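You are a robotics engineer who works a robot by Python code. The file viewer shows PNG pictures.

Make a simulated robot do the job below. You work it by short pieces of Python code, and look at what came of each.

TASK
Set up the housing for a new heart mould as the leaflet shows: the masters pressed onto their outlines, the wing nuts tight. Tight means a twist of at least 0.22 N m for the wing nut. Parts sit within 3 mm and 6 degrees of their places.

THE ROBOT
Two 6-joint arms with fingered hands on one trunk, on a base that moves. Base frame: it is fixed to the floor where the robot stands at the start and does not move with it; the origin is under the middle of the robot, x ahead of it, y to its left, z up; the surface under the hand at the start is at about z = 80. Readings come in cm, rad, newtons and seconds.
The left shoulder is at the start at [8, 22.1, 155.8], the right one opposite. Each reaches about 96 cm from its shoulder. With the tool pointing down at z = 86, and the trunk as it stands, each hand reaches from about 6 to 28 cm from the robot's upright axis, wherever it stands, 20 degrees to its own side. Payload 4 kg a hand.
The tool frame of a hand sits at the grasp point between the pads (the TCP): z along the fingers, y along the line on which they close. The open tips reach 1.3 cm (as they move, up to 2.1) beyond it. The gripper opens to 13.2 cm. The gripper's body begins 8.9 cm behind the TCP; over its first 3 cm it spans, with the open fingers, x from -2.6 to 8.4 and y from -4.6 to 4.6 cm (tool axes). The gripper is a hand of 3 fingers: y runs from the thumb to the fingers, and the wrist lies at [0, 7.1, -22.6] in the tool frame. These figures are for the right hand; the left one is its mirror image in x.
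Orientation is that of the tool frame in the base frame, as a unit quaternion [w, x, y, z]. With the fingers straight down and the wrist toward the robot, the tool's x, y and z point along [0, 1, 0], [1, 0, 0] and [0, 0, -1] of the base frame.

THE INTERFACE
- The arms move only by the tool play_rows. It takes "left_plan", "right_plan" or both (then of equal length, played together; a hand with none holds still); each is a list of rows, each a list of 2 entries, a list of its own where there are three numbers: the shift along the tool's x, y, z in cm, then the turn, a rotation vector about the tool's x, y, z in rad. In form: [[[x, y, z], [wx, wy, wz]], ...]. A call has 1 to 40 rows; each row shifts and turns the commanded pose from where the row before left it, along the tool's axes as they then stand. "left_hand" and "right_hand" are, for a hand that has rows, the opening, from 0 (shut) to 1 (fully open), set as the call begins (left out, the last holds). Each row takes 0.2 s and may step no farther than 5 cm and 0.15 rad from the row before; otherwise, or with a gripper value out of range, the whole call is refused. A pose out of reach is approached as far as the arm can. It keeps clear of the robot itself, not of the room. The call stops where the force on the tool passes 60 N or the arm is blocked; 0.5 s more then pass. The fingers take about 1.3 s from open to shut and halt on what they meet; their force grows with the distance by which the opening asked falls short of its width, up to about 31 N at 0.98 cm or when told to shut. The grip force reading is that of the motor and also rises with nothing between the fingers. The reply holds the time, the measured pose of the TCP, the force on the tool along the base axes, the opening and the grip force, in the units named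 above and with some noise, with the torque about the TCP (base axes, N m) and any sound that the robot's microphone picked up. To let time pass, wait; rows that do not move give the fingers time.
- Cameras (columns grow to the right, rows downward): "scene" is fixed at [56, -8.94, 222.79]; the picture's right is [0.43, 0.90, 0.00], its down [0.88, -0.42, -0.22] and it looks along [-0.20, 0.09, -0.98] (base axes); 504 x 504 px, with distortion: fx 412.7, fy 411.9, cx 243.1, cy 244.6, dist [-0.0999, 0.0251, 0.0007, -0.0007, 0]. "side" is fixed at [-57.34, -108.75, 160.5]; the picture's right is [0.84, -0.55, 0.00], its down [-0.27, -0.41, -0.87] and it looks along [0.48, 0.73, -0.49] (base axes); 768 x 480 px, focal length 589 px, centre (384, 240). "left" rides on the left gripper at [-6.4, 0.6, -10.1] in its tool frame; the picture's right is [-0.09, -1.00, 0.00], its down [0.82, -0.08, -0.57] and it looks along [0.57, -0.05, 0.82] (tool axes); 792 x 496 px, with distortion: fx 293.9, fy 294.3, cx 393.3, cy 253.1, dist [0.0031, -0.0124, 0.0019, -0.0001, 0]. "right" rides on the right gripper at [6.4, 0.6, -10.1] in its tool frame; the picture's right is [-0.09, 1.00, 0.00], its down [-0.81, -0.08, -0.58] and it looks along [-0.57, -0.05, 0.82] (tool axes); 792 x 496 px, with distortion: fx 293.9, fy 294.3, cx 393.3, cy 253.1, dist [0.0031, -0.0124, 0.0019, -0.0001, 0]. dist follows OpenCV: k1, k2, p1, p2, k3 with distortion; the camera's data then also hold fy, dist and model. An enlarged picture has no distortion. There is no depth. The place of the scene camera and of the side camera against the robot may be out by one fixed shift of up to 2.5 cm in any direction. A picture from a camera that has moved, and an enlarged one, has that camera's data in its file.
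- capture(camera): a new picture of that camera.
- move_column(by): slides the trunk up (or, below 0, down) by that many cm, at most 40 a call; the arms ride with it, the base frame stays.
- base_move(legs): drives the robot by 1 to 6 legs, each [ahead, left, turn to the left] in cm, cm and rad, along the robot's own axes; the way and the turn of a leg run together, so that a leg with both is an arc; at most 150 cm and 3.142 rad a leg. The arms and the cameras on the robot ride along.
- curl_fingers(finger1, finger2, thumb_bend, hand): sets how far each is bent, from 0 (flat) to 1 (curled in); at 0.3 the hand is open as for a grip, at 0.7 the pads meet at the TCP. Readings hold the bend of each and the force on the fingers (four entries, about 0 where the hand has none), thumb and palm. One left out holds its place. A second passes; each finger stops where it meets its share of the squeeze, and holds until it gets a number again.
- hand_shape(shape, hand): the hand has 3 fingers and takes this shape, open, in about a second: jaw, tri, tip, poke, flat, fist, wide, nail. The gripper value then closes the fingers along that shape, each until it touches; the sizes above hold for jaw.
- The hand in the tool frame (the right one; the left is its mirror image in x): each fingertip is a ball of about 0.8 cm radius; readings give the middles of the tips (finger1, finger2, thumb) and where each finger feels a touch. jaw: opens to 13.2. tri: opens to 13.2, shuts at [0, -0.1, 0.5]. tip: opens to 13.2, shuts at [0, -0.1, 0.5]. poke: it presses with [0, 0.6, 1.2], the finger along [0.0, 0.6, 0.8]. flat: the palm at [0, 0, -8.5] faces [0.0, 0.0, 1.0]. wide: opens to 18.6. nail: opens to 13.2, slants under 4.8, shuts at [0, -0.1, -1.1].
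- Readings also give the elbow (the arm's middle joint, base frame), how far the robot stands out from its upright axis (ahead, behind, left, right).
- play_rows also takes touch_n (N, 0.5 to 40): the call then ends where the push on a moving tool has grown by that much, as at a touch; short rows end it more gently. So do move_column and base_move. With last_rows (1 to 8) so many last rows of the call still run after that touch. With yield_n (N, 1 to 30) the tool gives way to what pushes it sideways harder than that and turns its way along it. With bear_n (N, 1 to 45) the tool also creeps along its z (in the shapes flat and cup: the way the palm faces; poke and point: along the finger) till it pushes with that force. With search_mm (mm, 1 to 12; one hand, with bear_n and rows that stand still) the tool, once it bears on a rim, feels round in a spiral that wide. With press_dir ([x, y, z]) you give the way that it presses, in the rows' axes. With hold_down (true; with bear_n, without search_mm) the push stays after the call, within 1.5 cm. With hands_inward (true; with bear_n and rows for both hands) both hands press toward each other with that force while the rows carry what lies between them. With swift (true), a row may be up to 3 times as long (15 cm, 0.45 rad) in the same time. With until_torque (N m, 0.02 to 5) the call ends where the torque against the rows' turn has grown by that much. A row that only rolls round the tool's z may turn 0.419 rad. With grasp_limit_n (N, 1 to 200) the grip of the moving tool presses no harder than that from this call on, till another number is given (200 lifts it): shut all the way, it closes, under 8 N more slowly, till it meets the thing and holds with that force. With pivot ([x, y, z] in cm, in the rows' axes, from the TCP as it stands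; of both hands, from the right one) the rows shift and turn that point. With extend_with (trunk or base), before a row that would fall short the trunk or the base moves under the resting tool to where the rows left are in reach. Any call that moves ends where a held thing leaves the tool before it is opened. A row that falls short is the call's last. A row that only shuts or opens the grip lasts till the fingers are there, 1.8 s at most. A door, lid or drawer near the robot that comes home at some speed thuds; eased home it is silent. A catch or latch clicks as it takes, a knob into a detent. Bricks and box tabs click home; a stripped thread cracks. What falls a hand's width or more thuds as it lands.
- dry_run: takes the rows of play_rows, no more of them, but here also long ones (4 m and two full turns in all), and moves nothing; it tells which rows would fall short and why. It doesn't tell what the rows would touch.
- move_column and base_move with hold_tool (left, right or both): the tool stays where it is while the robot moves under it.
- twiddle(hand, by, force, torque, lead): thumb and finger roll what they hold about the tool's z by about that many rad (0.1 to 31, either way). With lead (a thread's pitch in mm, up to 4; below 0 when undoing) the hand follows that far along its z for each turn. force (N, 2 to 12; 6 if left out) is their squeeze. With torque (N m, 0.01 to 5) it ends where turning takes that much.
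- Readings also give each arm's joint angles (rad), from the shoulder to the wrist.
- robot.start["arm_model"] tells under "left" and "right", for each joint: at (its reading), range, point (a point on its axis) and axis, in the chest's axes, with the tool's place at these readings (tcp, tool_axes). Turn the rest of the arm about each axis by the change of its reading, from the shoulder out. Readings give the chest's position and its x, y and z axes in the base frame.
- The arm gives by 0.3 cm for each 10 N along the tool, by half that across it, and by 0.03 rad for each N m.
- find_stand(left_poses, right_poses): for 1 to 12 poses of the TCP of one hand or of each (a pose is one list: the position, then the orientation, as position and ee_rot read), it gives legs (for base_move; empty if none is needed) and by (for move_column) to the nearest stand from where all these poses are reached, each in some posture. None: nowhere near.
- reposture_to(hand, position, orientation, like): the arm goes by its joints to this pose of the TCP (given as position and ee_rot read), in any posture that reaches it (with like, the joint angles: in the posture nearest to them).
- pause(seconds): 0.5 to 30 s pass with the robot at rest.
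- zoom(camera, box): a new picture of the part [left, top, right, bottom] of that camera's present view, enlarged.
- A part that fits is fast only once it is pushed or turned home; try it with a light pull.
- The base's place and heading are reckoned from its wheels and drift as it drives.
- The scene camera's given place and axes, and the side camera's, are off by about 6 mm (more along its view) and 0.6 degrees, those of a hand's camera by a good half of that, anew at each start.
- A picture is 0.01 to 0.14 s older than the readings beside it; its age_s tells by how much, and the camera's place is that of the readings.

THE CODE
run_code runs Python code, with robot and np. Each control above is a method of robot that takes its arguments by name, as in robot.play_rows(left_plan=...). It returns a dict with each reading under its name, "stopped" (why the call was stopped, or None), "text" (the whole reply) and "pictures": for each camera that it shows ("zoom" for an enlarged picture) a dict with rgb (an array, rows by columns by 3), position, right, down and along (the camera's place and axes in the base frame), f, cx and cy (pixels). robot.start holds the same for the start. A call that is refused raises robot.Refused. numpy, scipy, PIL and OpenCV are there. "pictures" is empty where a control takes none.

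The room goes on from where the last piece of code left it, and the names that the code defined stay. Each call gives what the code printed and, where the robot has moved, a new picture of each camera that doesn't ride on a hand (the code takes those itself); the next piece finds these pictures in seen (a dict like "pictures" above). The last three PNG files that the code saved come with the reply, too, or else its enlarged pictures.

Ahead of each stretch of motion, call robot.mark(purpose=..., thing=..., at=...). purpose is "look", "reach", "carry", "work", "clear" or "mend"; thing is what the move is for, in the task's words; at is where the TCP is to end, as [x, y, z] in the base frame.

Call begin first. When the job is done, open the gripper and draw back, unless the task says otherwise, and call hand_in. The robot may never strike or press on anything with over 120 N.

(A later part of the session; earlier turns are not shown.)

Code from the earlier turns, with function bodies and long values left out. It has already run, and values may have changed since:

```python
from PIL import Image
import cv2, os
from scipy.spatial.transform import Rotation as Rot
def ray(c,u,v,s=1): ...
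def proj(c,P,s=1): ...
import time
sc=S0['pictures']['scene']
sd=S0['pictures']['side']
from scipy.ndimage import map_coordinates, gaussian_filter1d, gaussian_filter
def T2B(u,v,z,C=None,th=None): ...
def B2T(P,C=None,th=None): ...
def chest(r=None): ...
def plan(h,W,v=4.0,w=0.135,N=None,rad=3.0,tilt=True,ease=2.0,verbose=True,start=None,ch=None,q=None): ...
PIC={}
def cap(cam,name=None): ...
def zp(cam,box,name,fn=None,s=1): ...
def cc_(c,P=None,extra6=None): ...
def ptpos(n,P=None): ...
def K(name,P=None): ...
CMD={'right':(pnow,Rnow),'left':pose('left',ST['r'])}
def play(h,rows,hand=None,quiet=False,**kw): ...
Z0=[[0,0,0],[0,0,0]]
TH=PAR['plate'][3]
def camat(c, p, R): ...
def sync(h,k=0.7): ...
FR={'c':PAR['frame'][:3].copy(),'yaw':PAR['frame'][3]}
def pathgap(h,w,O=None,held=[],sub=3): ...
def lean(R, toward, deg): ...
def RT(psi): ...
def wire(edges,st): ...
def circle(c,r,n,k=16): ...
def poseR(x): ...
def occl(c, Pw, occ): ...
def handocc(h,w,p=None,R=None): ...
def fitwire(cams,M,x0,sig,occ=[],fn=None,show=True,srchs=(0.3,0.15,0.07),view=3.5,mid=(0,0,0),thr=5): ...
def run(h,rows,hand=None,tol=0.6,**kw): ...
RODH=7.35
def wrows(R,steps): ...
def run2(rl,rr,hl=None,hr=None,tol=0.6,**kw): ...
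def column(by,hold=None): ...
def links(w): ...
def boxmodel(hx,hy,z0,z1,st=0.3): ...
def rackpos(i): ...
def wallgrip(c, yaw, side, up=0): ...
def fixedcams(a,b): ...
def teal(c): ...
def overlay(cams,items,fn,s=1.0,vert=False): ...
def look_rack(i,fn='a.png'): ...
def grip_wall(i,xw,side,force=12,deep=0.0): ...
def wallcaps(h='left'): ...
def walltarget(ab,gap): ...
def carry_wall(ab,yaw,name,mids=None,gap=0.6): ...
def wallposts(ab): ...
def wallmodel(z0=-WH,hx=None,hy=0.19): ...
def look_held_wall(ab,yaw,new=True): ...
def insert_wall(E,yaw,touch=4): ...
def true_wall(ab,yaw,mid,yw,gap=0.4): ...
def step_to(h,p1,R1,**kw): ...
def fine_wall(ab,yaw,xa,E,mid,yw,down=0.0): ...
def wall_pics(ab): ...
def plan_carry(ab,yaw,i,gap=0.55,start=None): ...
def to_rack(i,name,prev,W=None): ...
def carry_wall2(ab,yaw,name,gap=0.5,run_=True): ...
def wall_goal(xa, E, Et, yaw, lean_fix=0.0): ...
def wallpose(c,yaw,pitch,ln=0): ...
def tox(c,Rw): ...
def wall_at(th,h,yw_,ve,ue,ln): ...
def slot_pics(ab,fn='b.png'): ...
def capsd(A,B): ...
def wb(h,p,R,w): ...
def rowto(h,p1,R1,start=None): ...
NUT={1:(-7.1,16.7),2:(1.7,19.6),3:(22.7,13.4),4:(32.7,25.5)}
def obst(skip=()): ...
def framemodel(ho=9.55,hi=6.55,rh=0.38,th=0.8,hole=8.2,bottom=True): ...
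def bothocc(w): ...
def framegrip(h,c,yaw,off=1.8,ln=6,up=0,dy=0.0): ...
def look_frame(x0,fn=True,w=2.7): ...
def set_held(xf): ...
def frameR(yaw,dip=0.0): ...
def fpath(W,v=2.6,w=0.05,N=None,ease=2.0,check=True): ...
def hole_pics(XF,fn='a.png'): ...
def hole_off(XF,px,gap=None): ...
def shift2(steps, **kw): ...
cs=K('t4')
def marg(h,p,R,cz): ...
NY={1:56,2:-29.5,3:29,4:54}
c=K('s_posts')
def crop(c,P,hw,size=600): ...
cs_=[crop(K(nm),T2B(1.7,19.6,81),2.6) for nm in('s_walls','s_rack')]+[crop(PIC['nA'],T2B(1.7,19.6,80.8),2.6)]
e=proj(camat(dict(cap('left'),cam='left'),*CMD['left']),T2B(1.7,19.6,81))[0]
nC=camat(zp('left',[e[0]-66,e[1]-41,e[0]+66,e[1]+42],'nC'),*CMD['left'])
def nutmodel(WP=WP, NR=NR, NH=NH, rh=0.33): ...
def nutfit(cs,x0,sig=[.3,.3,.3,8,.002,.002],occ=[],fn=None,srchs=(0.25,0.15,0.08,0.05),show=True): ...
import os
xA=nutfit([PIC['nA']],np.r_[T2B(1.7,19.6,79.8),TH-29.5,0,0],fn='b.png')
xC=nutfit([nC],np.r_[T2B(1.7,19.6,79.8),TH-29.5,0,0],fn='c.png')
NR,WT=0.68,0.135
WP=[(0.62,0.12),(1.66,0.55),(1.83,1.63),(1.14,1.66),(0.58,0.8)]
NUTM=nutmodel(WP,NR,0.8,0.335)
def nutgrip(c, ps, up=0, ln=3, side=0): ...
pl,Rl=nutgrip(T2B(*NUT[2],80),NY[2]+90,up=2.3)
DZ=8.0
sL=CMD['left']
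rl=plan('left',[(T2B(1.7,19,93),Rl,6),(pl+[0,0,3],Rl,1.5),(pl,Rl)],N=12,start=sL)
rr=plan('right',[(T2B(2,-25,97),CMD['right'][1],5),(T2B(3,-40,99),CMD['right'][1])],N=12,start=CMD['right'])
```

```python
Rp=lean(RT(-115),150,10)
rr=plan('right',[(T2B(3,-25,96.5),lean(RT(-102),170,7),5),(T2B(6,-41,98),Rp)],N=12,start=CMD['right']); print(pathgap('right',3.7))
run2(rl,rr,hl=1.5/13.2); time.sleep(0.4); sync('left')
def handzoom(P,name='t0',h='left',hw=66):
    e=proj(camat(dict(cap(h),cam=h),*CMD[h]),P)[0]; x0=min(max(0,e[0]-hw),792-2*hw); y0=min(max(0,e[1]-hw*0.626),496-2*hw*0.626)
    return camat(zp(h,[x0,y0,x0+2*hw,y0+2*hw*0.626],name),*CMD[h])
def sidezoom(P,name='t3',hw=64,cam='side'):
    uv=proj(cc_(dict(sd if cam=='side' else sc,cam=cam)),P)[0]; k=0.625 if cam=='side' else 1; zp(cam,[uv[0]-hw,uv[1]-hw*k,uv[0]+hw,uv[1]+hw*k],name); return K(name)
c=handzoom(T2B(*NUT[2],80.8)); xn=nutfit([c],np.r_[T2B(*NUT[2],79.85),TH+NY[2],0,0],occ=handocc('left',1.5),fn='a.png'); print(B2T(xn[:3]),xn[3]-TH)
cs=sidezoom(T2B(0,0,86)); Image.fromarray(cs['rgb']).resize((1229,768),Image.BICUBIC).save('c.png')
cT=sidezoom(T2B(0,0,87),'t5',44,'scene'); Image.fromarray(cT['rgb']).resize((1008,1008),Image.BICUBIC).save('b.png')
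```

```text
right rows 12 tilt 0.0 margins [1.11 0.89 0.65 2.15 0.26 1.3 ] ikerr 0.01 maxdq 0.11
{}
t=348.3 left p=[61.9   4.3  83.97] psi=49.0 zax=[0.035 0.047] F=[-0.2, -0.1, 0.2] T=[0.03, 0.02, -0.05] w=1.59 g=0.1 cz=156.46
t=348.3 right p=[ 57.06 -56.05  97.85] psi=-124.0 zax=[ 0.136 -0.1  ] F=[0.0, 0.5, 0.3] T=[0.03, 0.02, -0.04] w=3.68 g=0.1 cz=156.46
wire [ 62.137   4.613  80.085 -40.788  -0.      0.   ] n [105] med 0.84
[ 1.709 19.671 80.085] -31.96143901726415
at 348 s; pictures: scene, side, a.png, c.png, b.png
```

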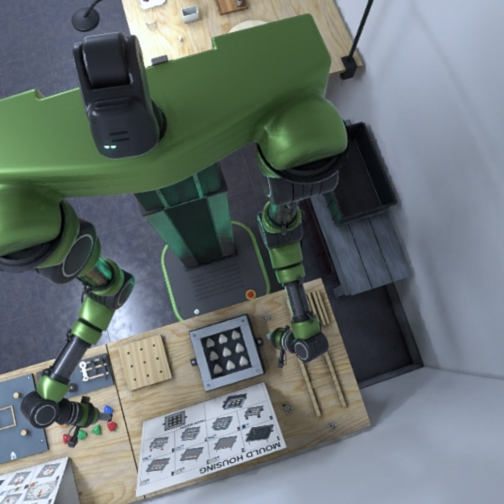

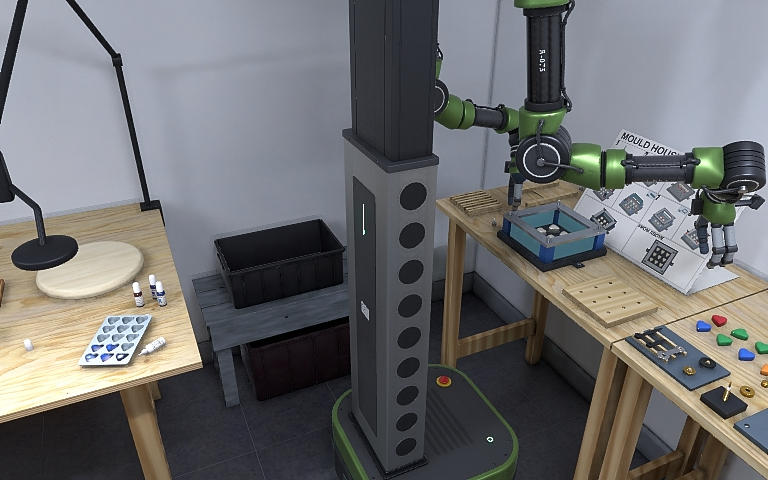

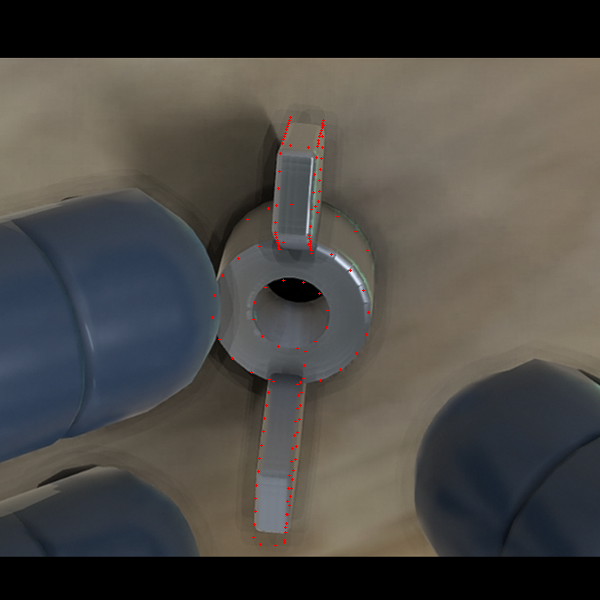

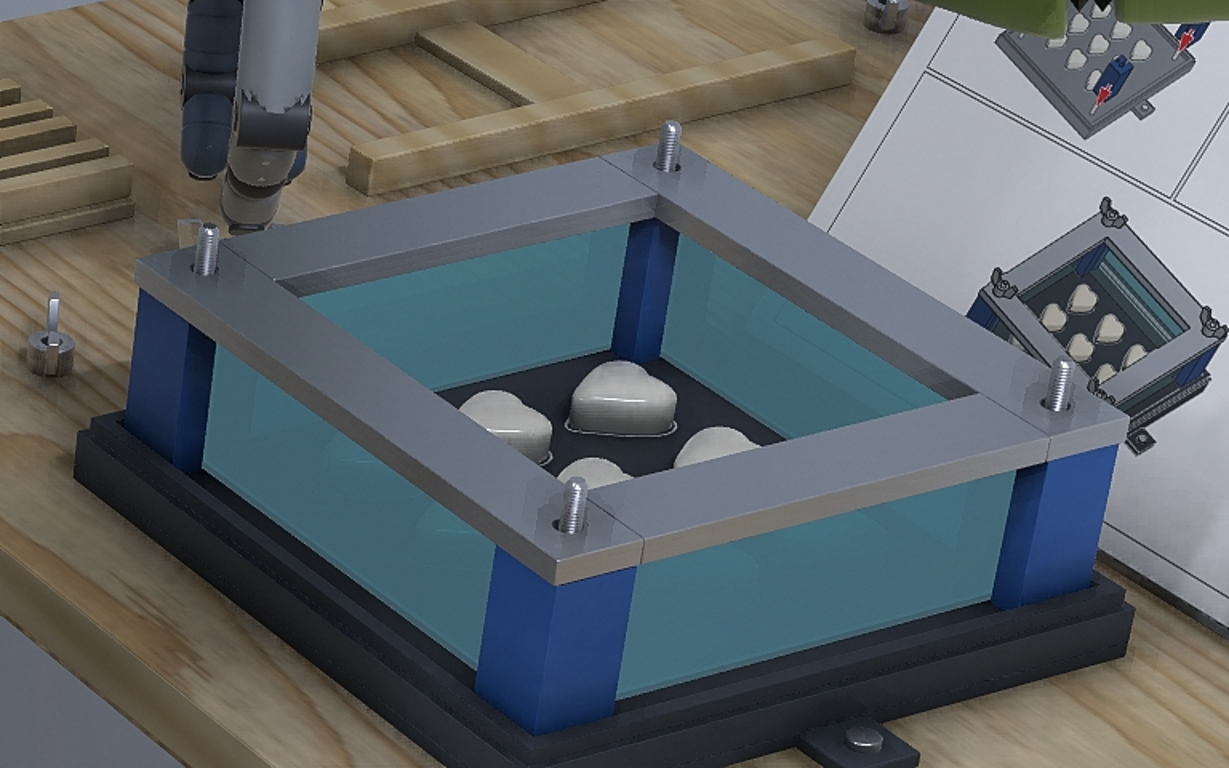

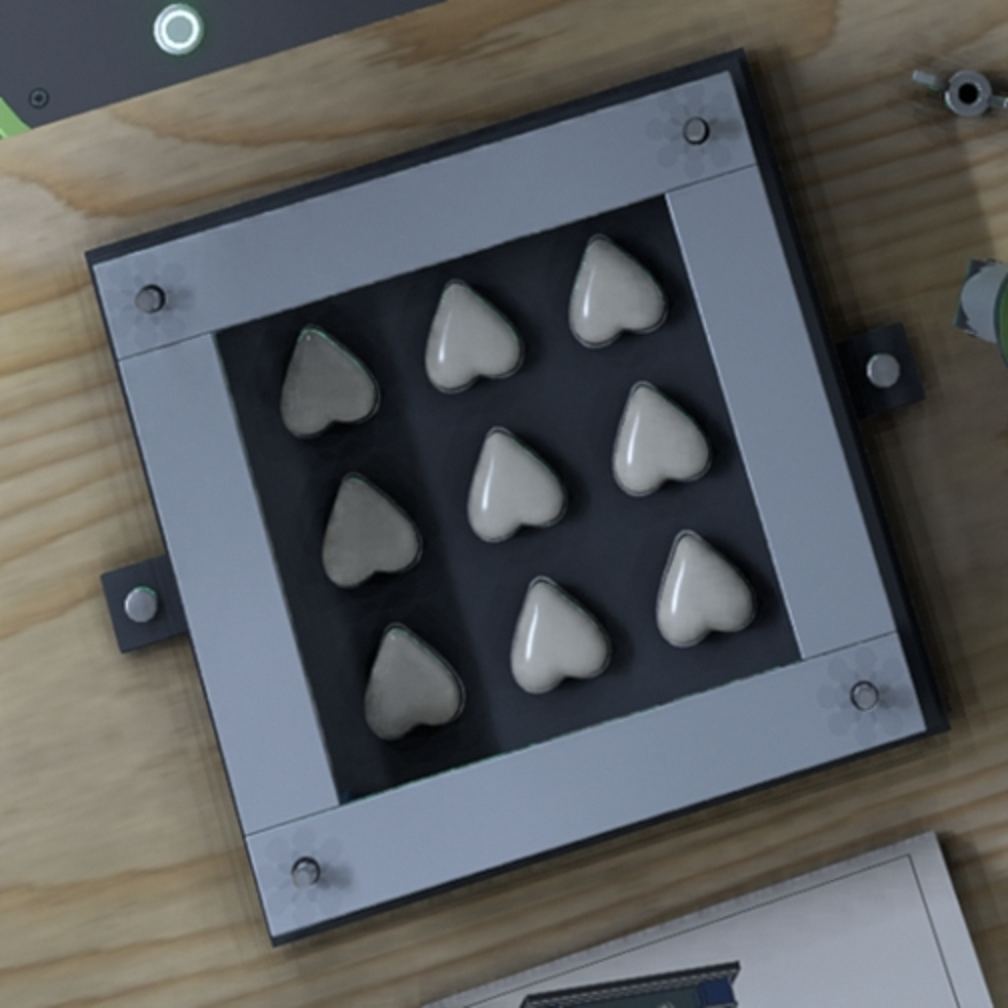

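```python
def handzoom(P,name='t0',h='left',hw=66):
    p,R=CMD[h]; p=p-R[:,2]*(0.22 if h=='left' else 0)
    e=proj(camat(dict(cap(h),cam=h),p,R),P)[0]; x0=min(max(0,e[0]-hw),792-2*hw); y0=min(max(0,e[1]-hw*0.626),496-2*hw*0.626)
    return camat(zp(h,[x0,y0,x0+2*hw,y0+2*hw*0.626],name),p,R)
c=handzoom(T2B(*NUT[2],80.8)); xn=nutfit([c],np.r_[T2B(*NUT[2],80.0),TH+NY[2],0,0],sig=[.4,.4,.01,8,.001,.001],occ=handocc('left',1.5),fn='b.png'); print(B2T(xn[:3]),xn[3]-TH)
def down_to_nut(xn,ps,ln=3,side=0):
    pg,Rg=nutgrip(np.r_[xn[:2],80.0],ps,ln=ln,side=side); p,R=CMD['left']; d=pg-p; print('move',d.round(2))
    lat=d*[1,1,0]; H=-d[2]; st=[(0.5,0.25),(0.5,0.45),(0,0.45),(0,0.4),(0,0.3)]; rest=H-sum(s for _,s in st); st+=[(0,rest*0.6),(0,rest*0.4),(0,0.08),(0,0.08),(0,0.08)]
    return play('left',[[(R.T@(lat*a-[0,0,s])).tolist(),[0,0,0]] for a,s in st],touch_n=2.5)
r=down_to_nut(xn,NY[2]+90); print(r['left_finger forces'],r['left_fingertips'],r.get('left_touch'))
c=handzoom(T2B(*NUT[2],80.8),hw=80); Image.fromarray(c['rgb']).save('a.png')
```

```text
wire [ 62.02    4.727  80.001 -40.487  -0.      0.   ] n [100] med 0.82
[ 1.576 19.766 80.001] -31.660530375364633
move [-0.03  0.27 -2.39]
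t=350.5 left p=[61.85  4.48 81.63] psi=49.0 zax=[0.035 0.047] F=[-0.1, -0.2, 0.3] T=[-0.02, -0.01, 0.02] w=1.6 g=0.1 cz=156.45
    ["stopped in row 9 (left hand): the force on the tool changed by as much as was asked; the commanded pose now lies on the row's line, as far along as the tool got"]
[0.0, 0.0, 0.0, 0.0, 0.0, 0.1] [[-1.27, 1.46, 0.41], [1.19, 1.66, 0.55], [0.0, -1.73, 0.43]] None
at 351 s; pictures: scene, side, b.png, a.png
```

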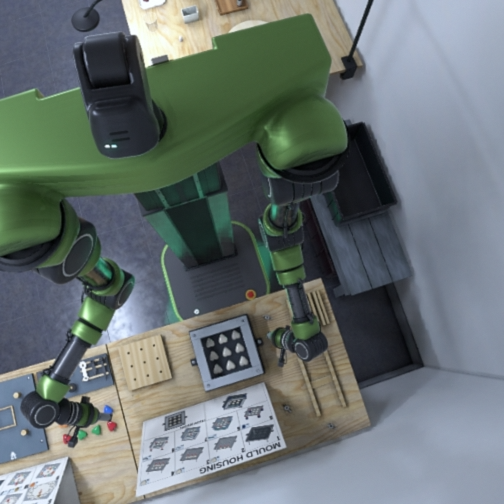

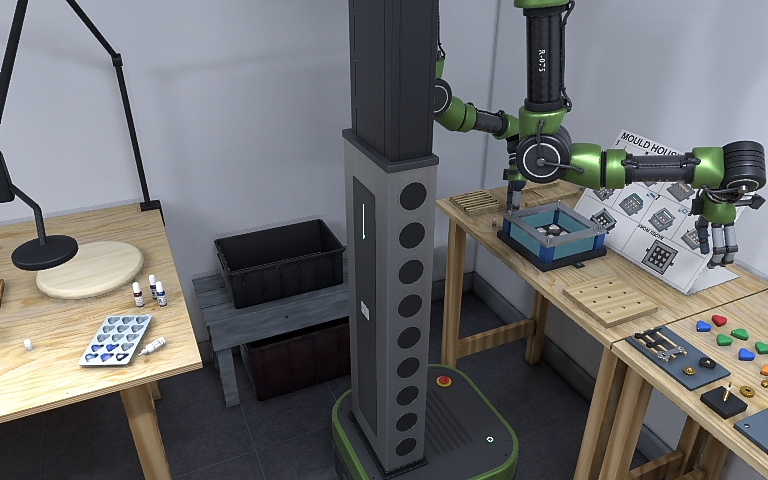

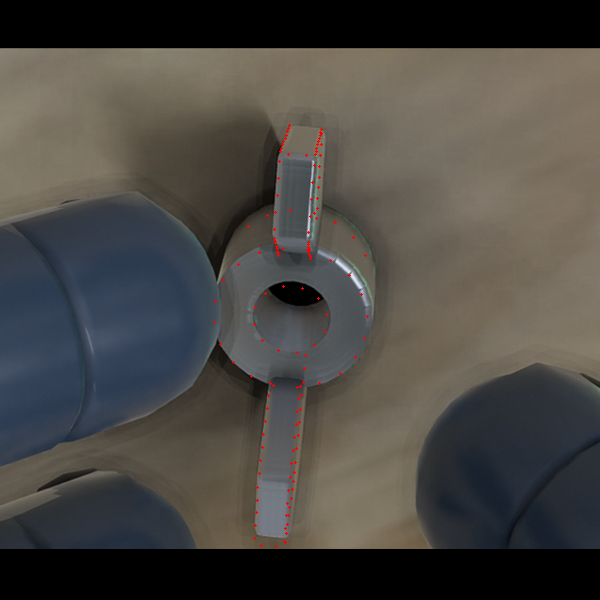

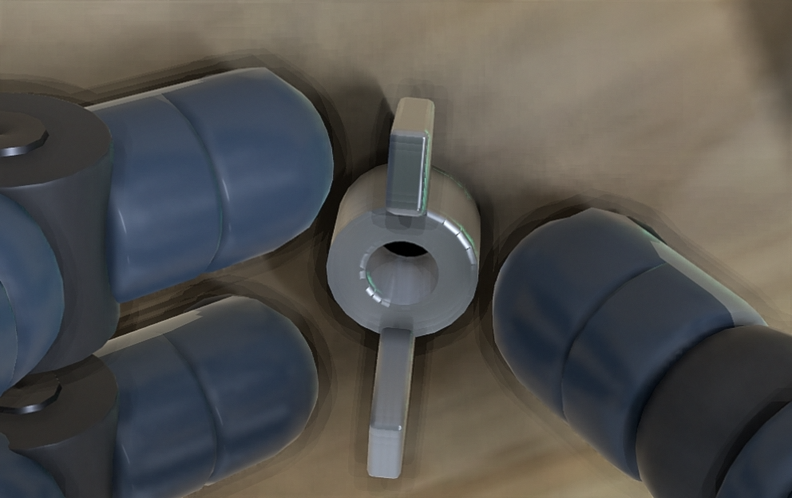

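```python
r=play('left',[Z0],hand=0,grasp_limit_n=6); print(r['left_finger forces'],r['left_fingertips'],r.get('left_touch'))
c1=handzoom(T2B(*NUT[2],80.8),hw=80)
p,R=CMD['left']; x1=nutfit([c1],np.r_[p+R@[0,0.17,0]*[1,1,0]-[0,0,p[2]-80],xn[3],0,0],sig=[.3,.3,.03,8,.05,.05],occ=handocc('left',0.6))
robot.mark(purpose='carry',thing='first wing nut',at=(ptpos(('rodbot',1,-1))+[0,0,RODH+1.4]).round(1).tolist())
r=play('left',wrows(R,[-0.3,-0.5])); print(r['left_finger forces'],r['left_fingertips'],r.get('left_touch'))
c2=handzoom(T2B(*NUT[2],81.6),'t1',hw=80); Image.fromarray(np.vstack([c1['rgb'],c2['rgb']])).save('a.png')
x2=nutfit([c2],x1+[0,0,0.8,0,0,0],sig=[.3,.3,.1,8,.08,.08],occ=handocc('left',0.6),fn='b.png')
cs=sidezoom(T2B(*NUT[2],82),hw=24); Image.fromarray(cs['rgb']).save('c.png')
```

```text
t=352.0 left p=[61.83  4.52 81.63] psi=49.0 zax=[0.035 0.047] F=[-0.2, 0.4, 2.6] T=[-0.01, -0.01, 0.03] w=0.49 g=4.3 cz=156.46
[2.9, 1.3, 0.0, 0.1, 4.1, 0.0] [[-1.2, 1.1, 0.63], [1.25, 1.03, 0.5], [0.02, -1.06, 0.44]] [[-0.97, 0.52, 0.59], [1.14, 0.28, 0.45], [-0.24, -0.52, 0.66]]
wire [ 61.987   4.716  80.    -37.312  -0.015  -0.022] n [71] med 0.72
t=352.9 left p=[61.9   4.55 82.34] psi=49.0 zax=[0.035 0.047] F=[0.2, -0.3, -0.7] T=[0.01, 0.04, 0.02] w=0.13 g=0.0 cz=156.45
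[0.1, 0.0, 0.0, 0.0, 0.1, 0.0] [[-1.21, 0.63, 0.38], [1.22, 0.73, 0.44], [0.01, -0.6, 0.27]] None
wire [ 61.819   4.786  80.829 -36.304   0.035  -0.017] n [34] med 0.74
at 353 s; pictures: scene, side, a.png, b.png, c.png
```

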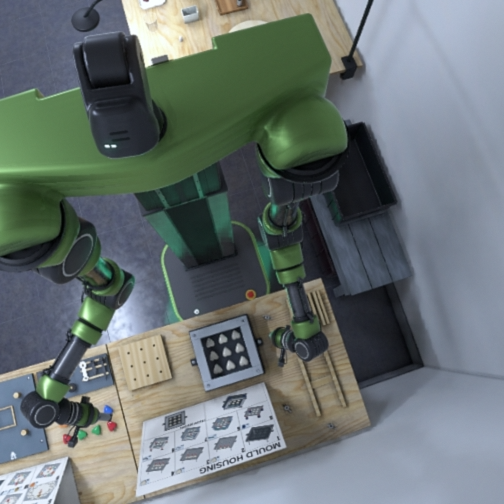

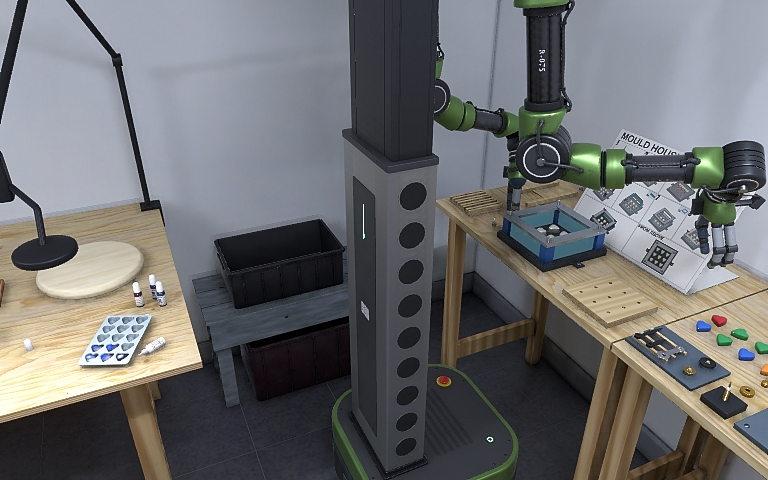

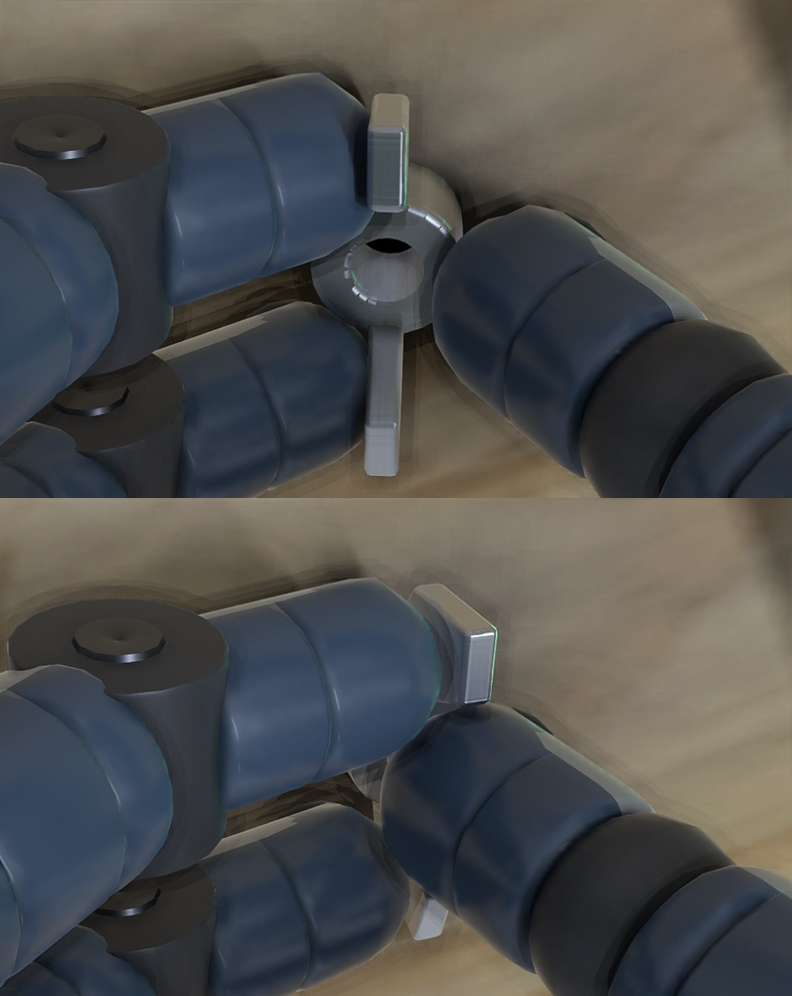

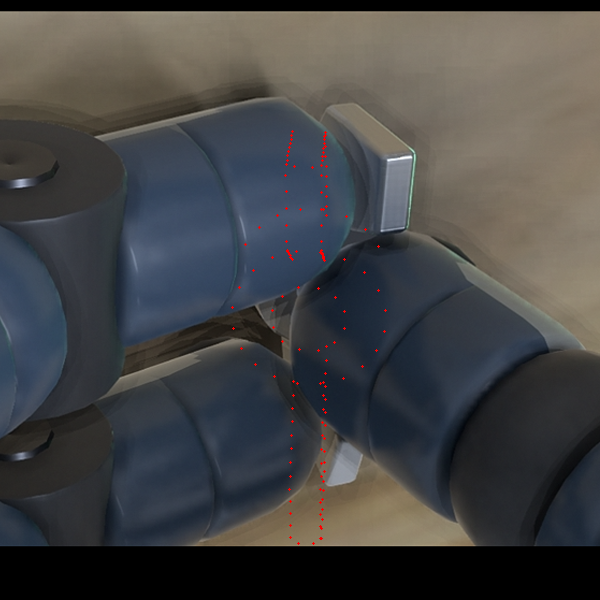

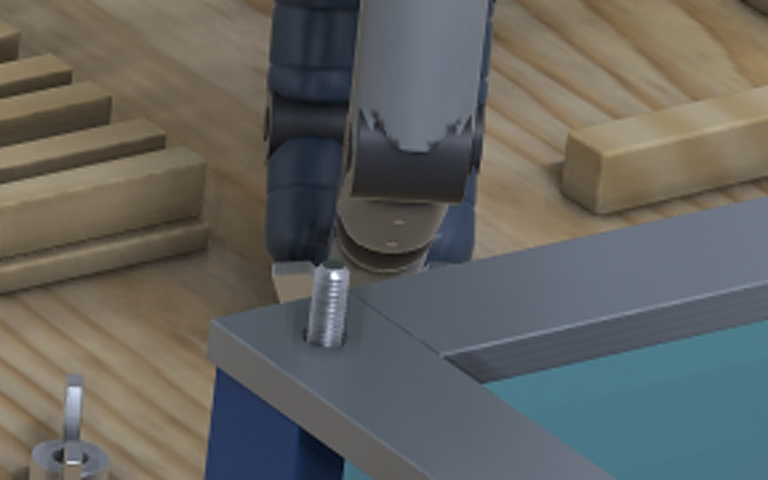

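```python
p,R=CMD['left']; ax=RT(NY[2]+90)[:,0]
best=None
for tl in(20,30,40):
    Rn=Rot.from_rotvec(ax*np.radians(tl)).as_matrix()
    if (Rn[:,2]@RT(NY[2]+90)[:,1])>0: Rn=Rn.T
    Rw=Rn@poseR([0,0,0,x1[3],0,0]); 
    for nm,px in(('near top',(483,667-498)),('far top',(428,925-498))):
        o,d=ray(c2,*px); print(tl,nm,[ (B2T(o+d*(z-o[2])/d[2])).round(2) for z in(81.55,82.0)])
    break
print(B2T(x1[:3]),B2T(p))
c=handzoom(T2B(*NUT[2],81),'t1'); Image.fromarray(c['rgb']).resize((1584,996),Image.BICUBIC).save('a.png')
cT=sidezoom(T2B(*NUT[2],81),'t5',42,'scene'); Image.fromarray(cT['rgb']).save('b.png')
```

```text
20 near top [array([ 2.07, 18.53, 81.55]), array([ 2.27, 18.42, 82.  ])]
20 far top [array([-0.27, 20.27, 81.55]), array([ 0.02, 20.1 , 82.  ])]
[ 1.545 19.75  80.   ] [ 1.462 19.549 82.38 ]
at 353 s; pictures: a.png, b.png
```

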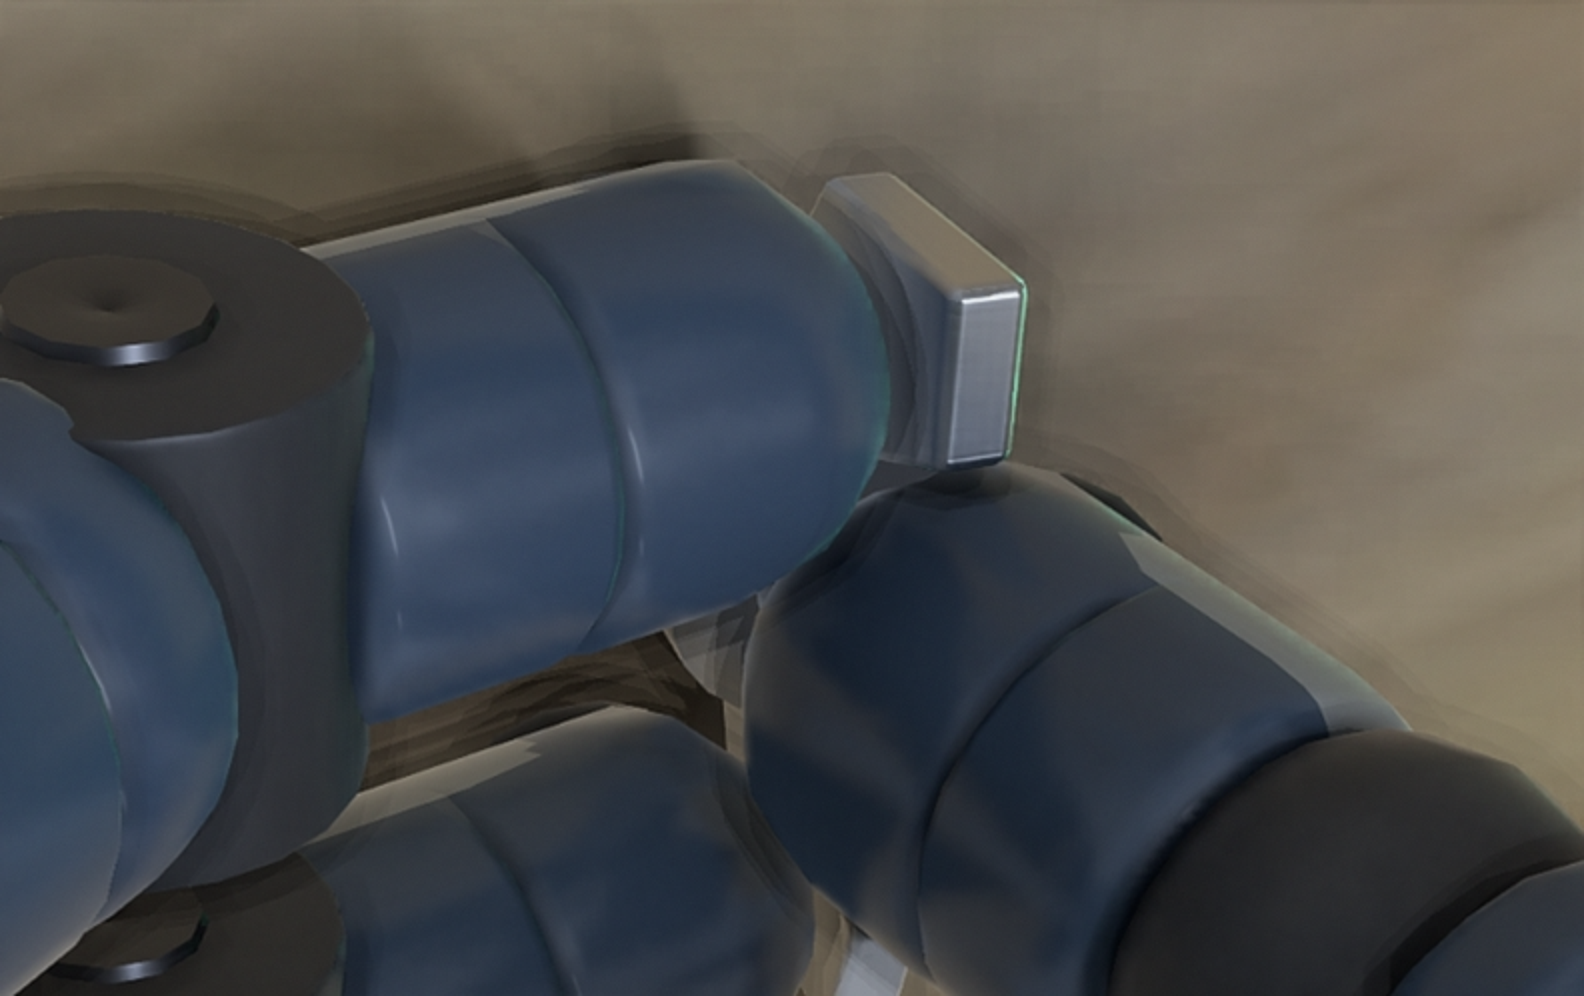

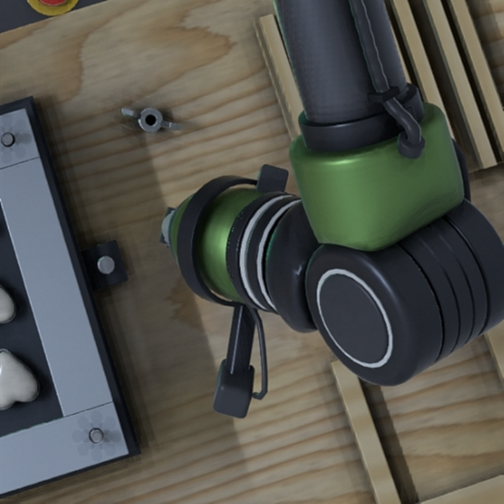

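```python
robot.mark(purpose='mend',thing='first wing nut',at=(CMD['left'][0]+[0,0,1.4]).round(1).tolist())
r=play('left',[Z0],hand=2.6/13.2)
c=handzoom(T2B(*NUT[2],80.8)); xn=nutfit([c],np.r_[x1[:2],80.0,x1[3],0,0],sig=[.5,.5,.01,12,.001,.001],occ=handocc('left',2.6),fn='a.png',srchs=(0.4,0.25,0.15,0.08,0.05)); print(B2T(xn[:3]),xn[3]-TH)
```

```text
t=354.1 left p=[61.88  4.55 82.37] psi=49.0 zax=[0.035 0.047] F=[0.2, 0.7, 0.2] T=[0.06, -0.03, 0.01] w=2.48 g=0.0 cz=156.45
wire [ 62.081   4.848  80.    -36.515  -0.     -0.   ] n [88] med 0.55
[ 1.618 19.895 80.   ] -27.688493858905236
at 354 s; pictures: scene, side, a.png
```

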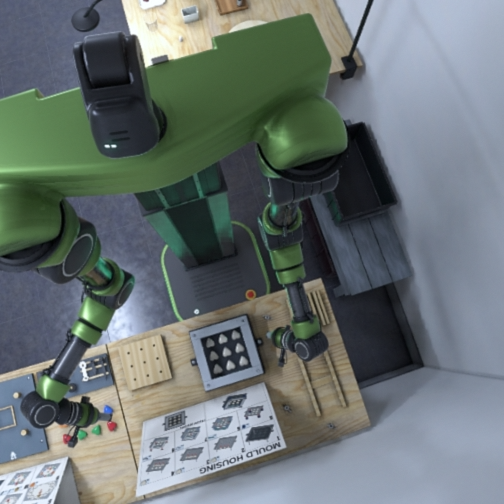

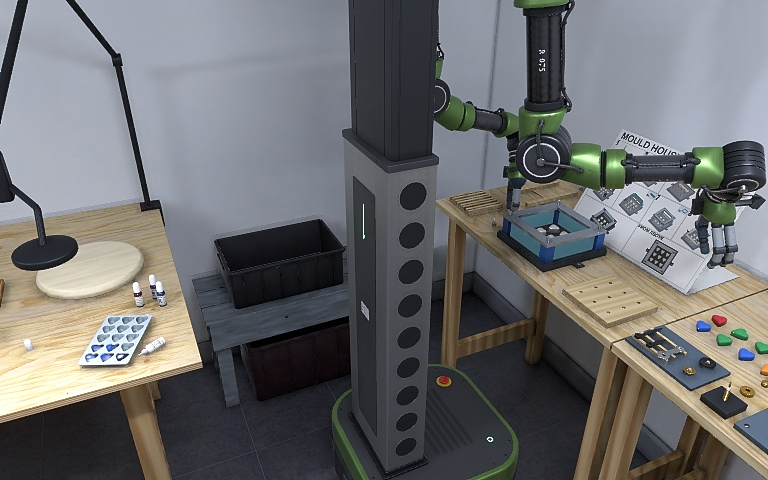

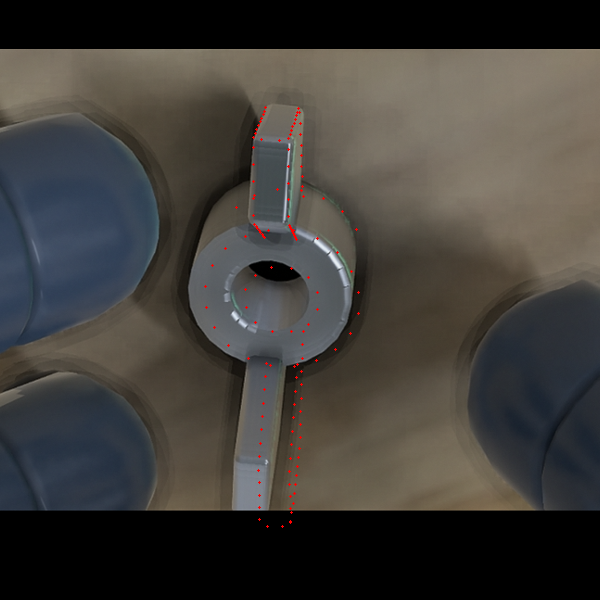

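```python
def nutscore(cb,x,occ):
    tot=0;n=0; P,T,N1,N2=NUTM; R=poseR(x); Pw=P@R.T+x[:3]
    for c in cb:
        if 'G' not in c:
            g=gaussian_filter(c['rgb'].astype(float),(2,2,0)); c['G']=(np.gradient(g,axis=1),np.gradient(g,axis=0))
        v=np.array(c['position'])-Pw; v/=np.linalg.norm(v,axis=1)[:,None]; uv=proj(c,Pw)
        vis=(np.maximum(((N1@R.T)*v).sum(1),((N2@R.T)*v).sum(1))>0.08)&(uv.min(1)>3)&(uv.max(1)<596)&~occl(c,Pw,occ)
        uv=uv[vis]; tg=proj(c,Pw[vis]+0.05*T[vis]@R.T)-uv; nn=np.c_[tg[:,1],-tg[:,0]]; nn/=np.linalg.norm(nn,axis=1)[:,None]+1e-9; i,j=uv[:,1].round().astype(int),uv[:,0].round().astype(int)
        e=np.linalg.norm(c['G'][0][i,j]*nn[:,:1]+c['G'][1][i,j]*nn[:,1:],axis=1); tot+=np.sqrt(np.minimum(e,8)).sum(); n+=len(e)
    return tot/max(n,1)
def nutfit(cs,x0,sig=[.4,.4,.01,8,.001,.001],occ=[],fn=None,srchs=(0.25,0.15,0.08,0.05),show=True,starts=None):
    x0=np.array(x0,float); cs=[crop(c,x0[:3]+[0,0,0.8],2.6) for c in cs]
    cb=[dict(c,rgb=gaussian_filter(c['rgb'],(1.5,1.5,0))) for c in cs]; res=[]
    for d in starts or [[0,0,0,a,0,0] for a in(0,-5,5)]+[[a,b,0,0,0,0] for a,b in((.2,0),(-.2,0),(0,.2),(0,-.2))]:
        x=fitwire(cb,NUTM,x0+d,sig,occ=occ,srchs=srchs,thr=2.5,show=False); res.append((nutscore(cb,x,occ),x))
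    s,x=max(res,key=lambda a:a[0])
    if show: print('nut',B2T(x[:3]).round(2),'yaw',round(x[3]-TH,1),'tilt',np.degrees(x[4:]).round(1),'scores',sorted([round(a,2) for a,b in res])[::-1][:4])
    if fn:
        ims=[]
        for c in cs: overlay([c],[(NUTM,x)],'tmp_.png'); ims.append(np.array(Image.open('tmp_.png')))
        Image.fromarray(np.hstack(ims)).save(fn); os.remove('tmp_.png')
    return x
xn=nutfit([c],np.r_[xn[:3],TH-31,0,0],occ=handocc('left',2.6))
def nutgrip(c,ps,up=0,ln=0,side=0):
    # lengthwise: the nut's axis 0.8 toward the fingers; ln: lean toward the fingers, side: toward the camera
    R=RT(ps)
    if ln: R=lean(R,ps,ln)
    if side: R=lean(R,ps-90,side)
    y=RT(ps)[:,1]
    return np.array(c)+y*1.2+[0,0,1.06+up]-R@[0,2.05,0.5],R
ps=xn[3]-TH+180; pl,Rl=nutgrip(xn[:3],ps,up=2.15); p,R=CMD['left']
rows=plan('left',[(p+[0,0,1.3],R,0.5),(pl,Rl)],start=(p,R),w=0.14); NUT[2]=B2T(xn[:3])[:2]; print(pathgap('left',2.6,O=obst(('nuts',))))
robot.mark(purpose='reach',thing='first wing nut',at=(pl-[0,0,2.15]).round(1).tolist())
run('left',rows); time.sleep(0.4); sync('left')
c=handzoom(xn[:3]+[0,0,0.8],hw=72); xn=nutfit([c],xn,occ=handocc('left',2.6),fn='a.png')
```

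```text
nut [ 1.69 19.99 80.  ] yaw -31.8 tilt [-0.  0.] scores [np.float64(2.02), np.float64(2.01), np.float64(2.01), np.float64(2.0)]
left rows 14 tilt 0.0 margins [1.81 0.87 1.   2.16 0.34 0.65] ikerr 0.0 maxdq 0.16
{'frame': (3.89, 5.3)}
t=357.4 left p=[62.74  4.51 83.65] psi=139.3 zax=[-0.006 -0.005] F=[-0.4, 0.5, 0.3] T=[0.01, -0.01, 0.02] w=2.51 g=0.1 cz=156.45
nut [ 1.65 19.81 80.  ] yaw -32.0 tilt [-0. -0.] scores [np.float64(2.12), np.float64(2.12), np.float64(2.09), np.float64(1.89)]
at 357 s; pictures: scene, side, a.png
```

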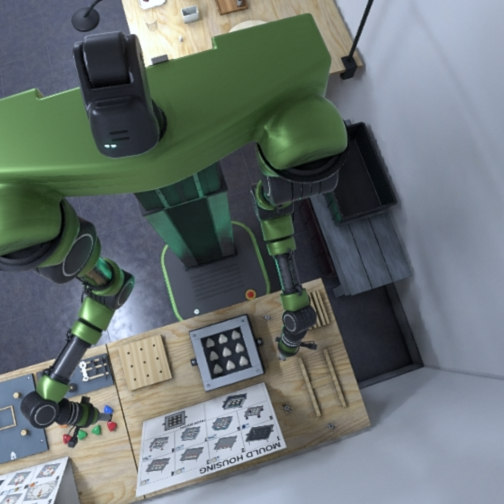

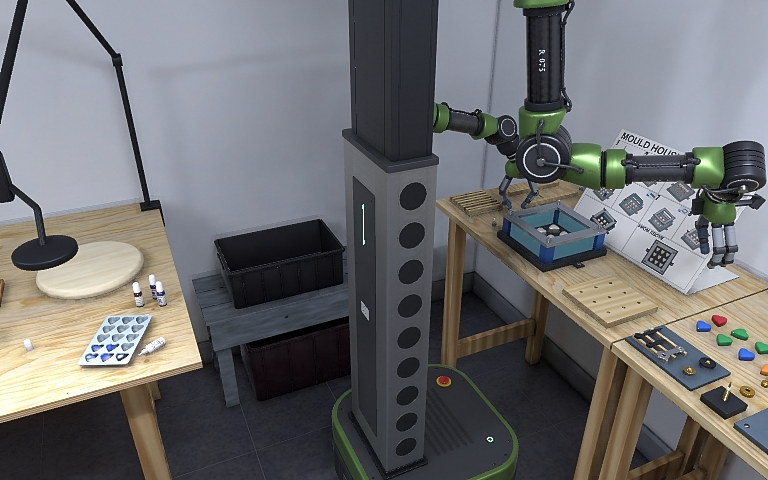

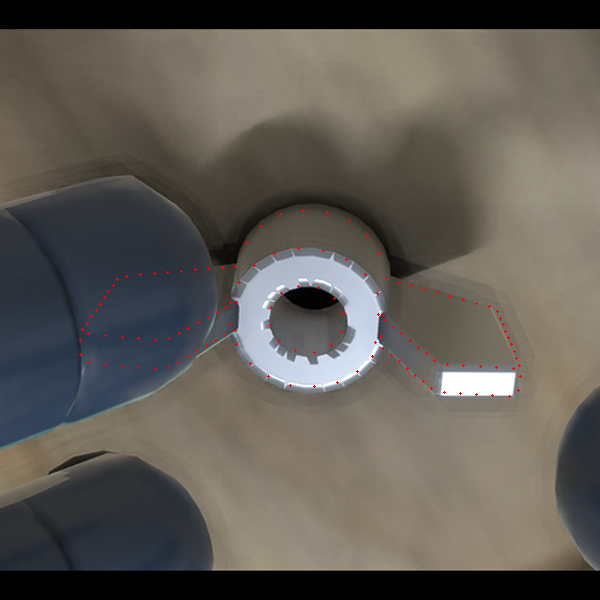

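```python
def down_to_nut(xn,ps,ln=0,side=0,dx=-0.1):
    pg,Rg=nutgrip(np.r_[xn[:2],80.0],ps,ln=ln,side=side); pg=pg+Rg[:,0]*dx; p,R=CMD['left']; d=pg-p; print('move',d.round(2))
    lat=d*[1,1,0]; H=-d[2]; st=[(0.7,0.15),(0.3,0.35),(0,0.45),(0,0.4),(0,0.3)]; rest=H-sum(s for _,s in st); st+=[(0,rest*0.6),(0,rest*0.4),(0,0.08),(0,0.08),(0,0.08)]
    return play('left',[[(R.T@(lat*a-[0,0,s])).tolist(),[0,0,0]] for a,s in st],touch_n=2.5)
r=down_to_nut(xn,ps); print(r['left_finger forces'],r['left_fingertips'],r.get('left_touch'))
c=handzoom(xn[:3]+[0,0,0.8],hw=90); Image.fromarray(c['rgb']).resize((1584,996),Image.BICUBIC).save('a.png')
x1=nutfit([c],xn,occ=handocc('left',2.6)); p,R=CMD['left']; print('in tool',R.T@(x1[:3]-p))
```

```text
move [ 0.01 -0.18 -2.08]
t=359.8 left p=[63.01  4.38 81.46] psi=139.2 zax=[-0.001 -0.007] F=[0.9, 1.1, 1.8] T=[0.01, -0.06, 0.03] w=2.52 g=0.1 cz=156.48
[0.0, 0.0, 0.0, 0.1, 1.8, 0.0] [[-1.27, 2.02, 0.49], [1.17, 2.14, 0.5], [0.03, -2.21, 0.41]] [None, None, [-0.23, -2.29, 1.52]]
nut [ 1.67 19.82 80.  ] yaw -31.7 tilt [ 0. -0.] scores [np.float64(2.09), np.float64(2.09), np.float64(2.08), np.float64(2.08)]
in tool [0.071 0.841 1.32 ]
at 360 s; pictures: scene, side, a.png
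```

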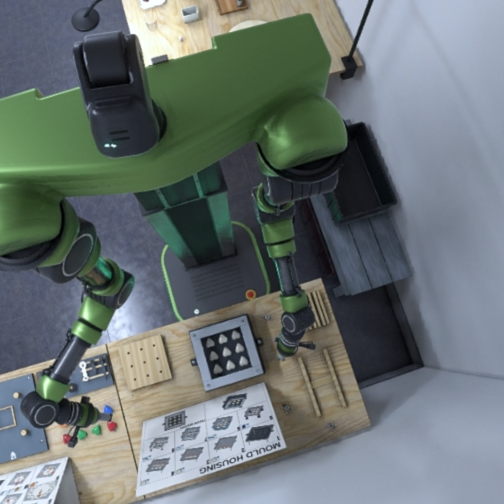

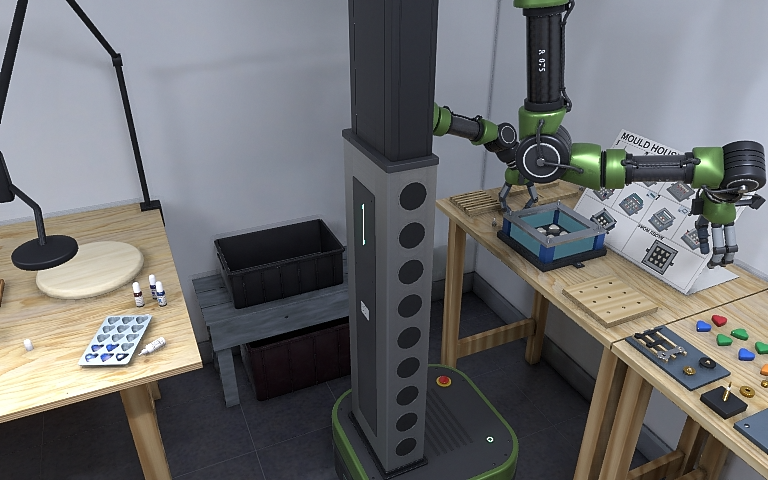

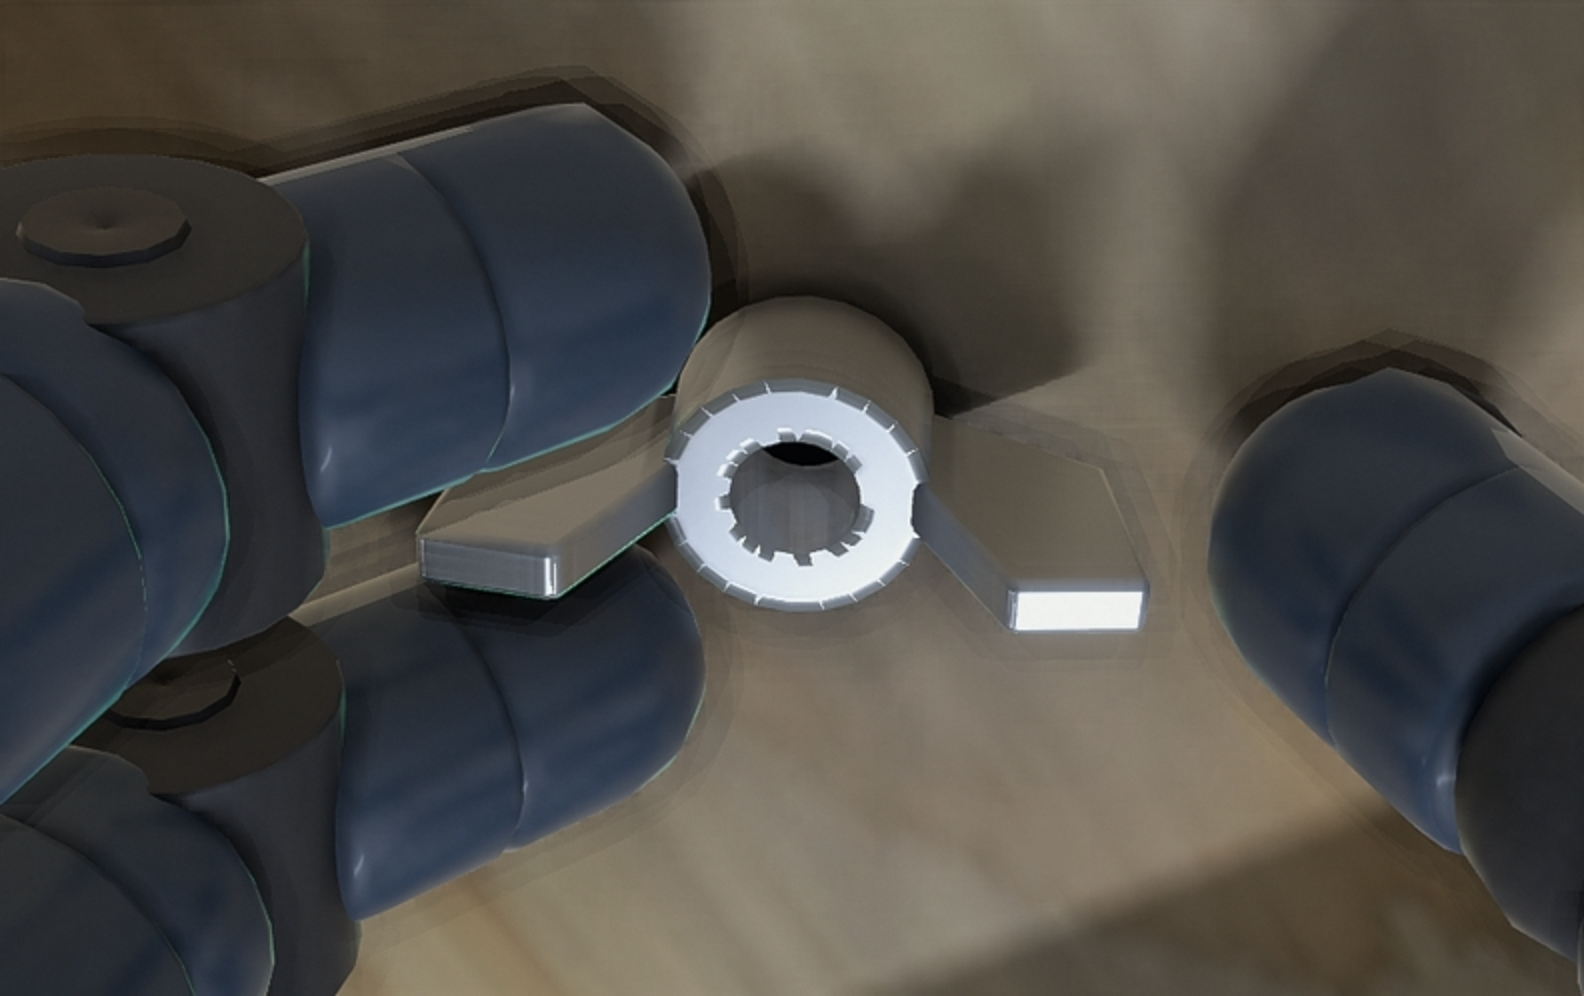

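```python
r=play('left',[Z0],hand=0,grasp_limit_n=6); print(r['left_finger forces'],r['left_fingertips'],r.get('left_touch'))
c1=handzoom(xn[:3]+[0,0,0.8],hw=90); Image.fromarray(c1['rgb']).resize((1584,996),Image.BICUBIC).save('a.png')
x1=nutfit([c1],x1,sig=[.3,.3,.02,5,.05,.05],occ=handocc('left',1.5),fn='b.png'); p,R=CMD['left']; print('in tool',R.T@(x1[:3]-p))
```

```text
t=361.0 left p=[62.83  4.39 81.47] psi=139.3 zax=[-0.004 -0.002] F=[-1.7, 0.8, 7.2] T=[0.1, 0.08, 0.0] w=0.79 g=2.6 cz=156.54
[5.7, 4.6, 0.0, 0.0, 4.0, 0.0] [[-1.15, 1.17, 0.56], [1.17, 1.06, 0.63], [-0.02, -1.9, 0.5]] [[-0.92, 0.86, 1.07], [0.83, 0.9, 0.95], [-0.07, -1.16, 0.36]]
nut [ 1.95 19.75 80.  ] yaw -30.2 tilt [ 0.4 -3.8] scores [np.float64(2.05), np.float64(2.04), np.float64(1.99), np.float64(1.59)]
in tool [-0.013  0.57   1.322]
at 361 s; pictures: scene, side, a.png, b.png
```

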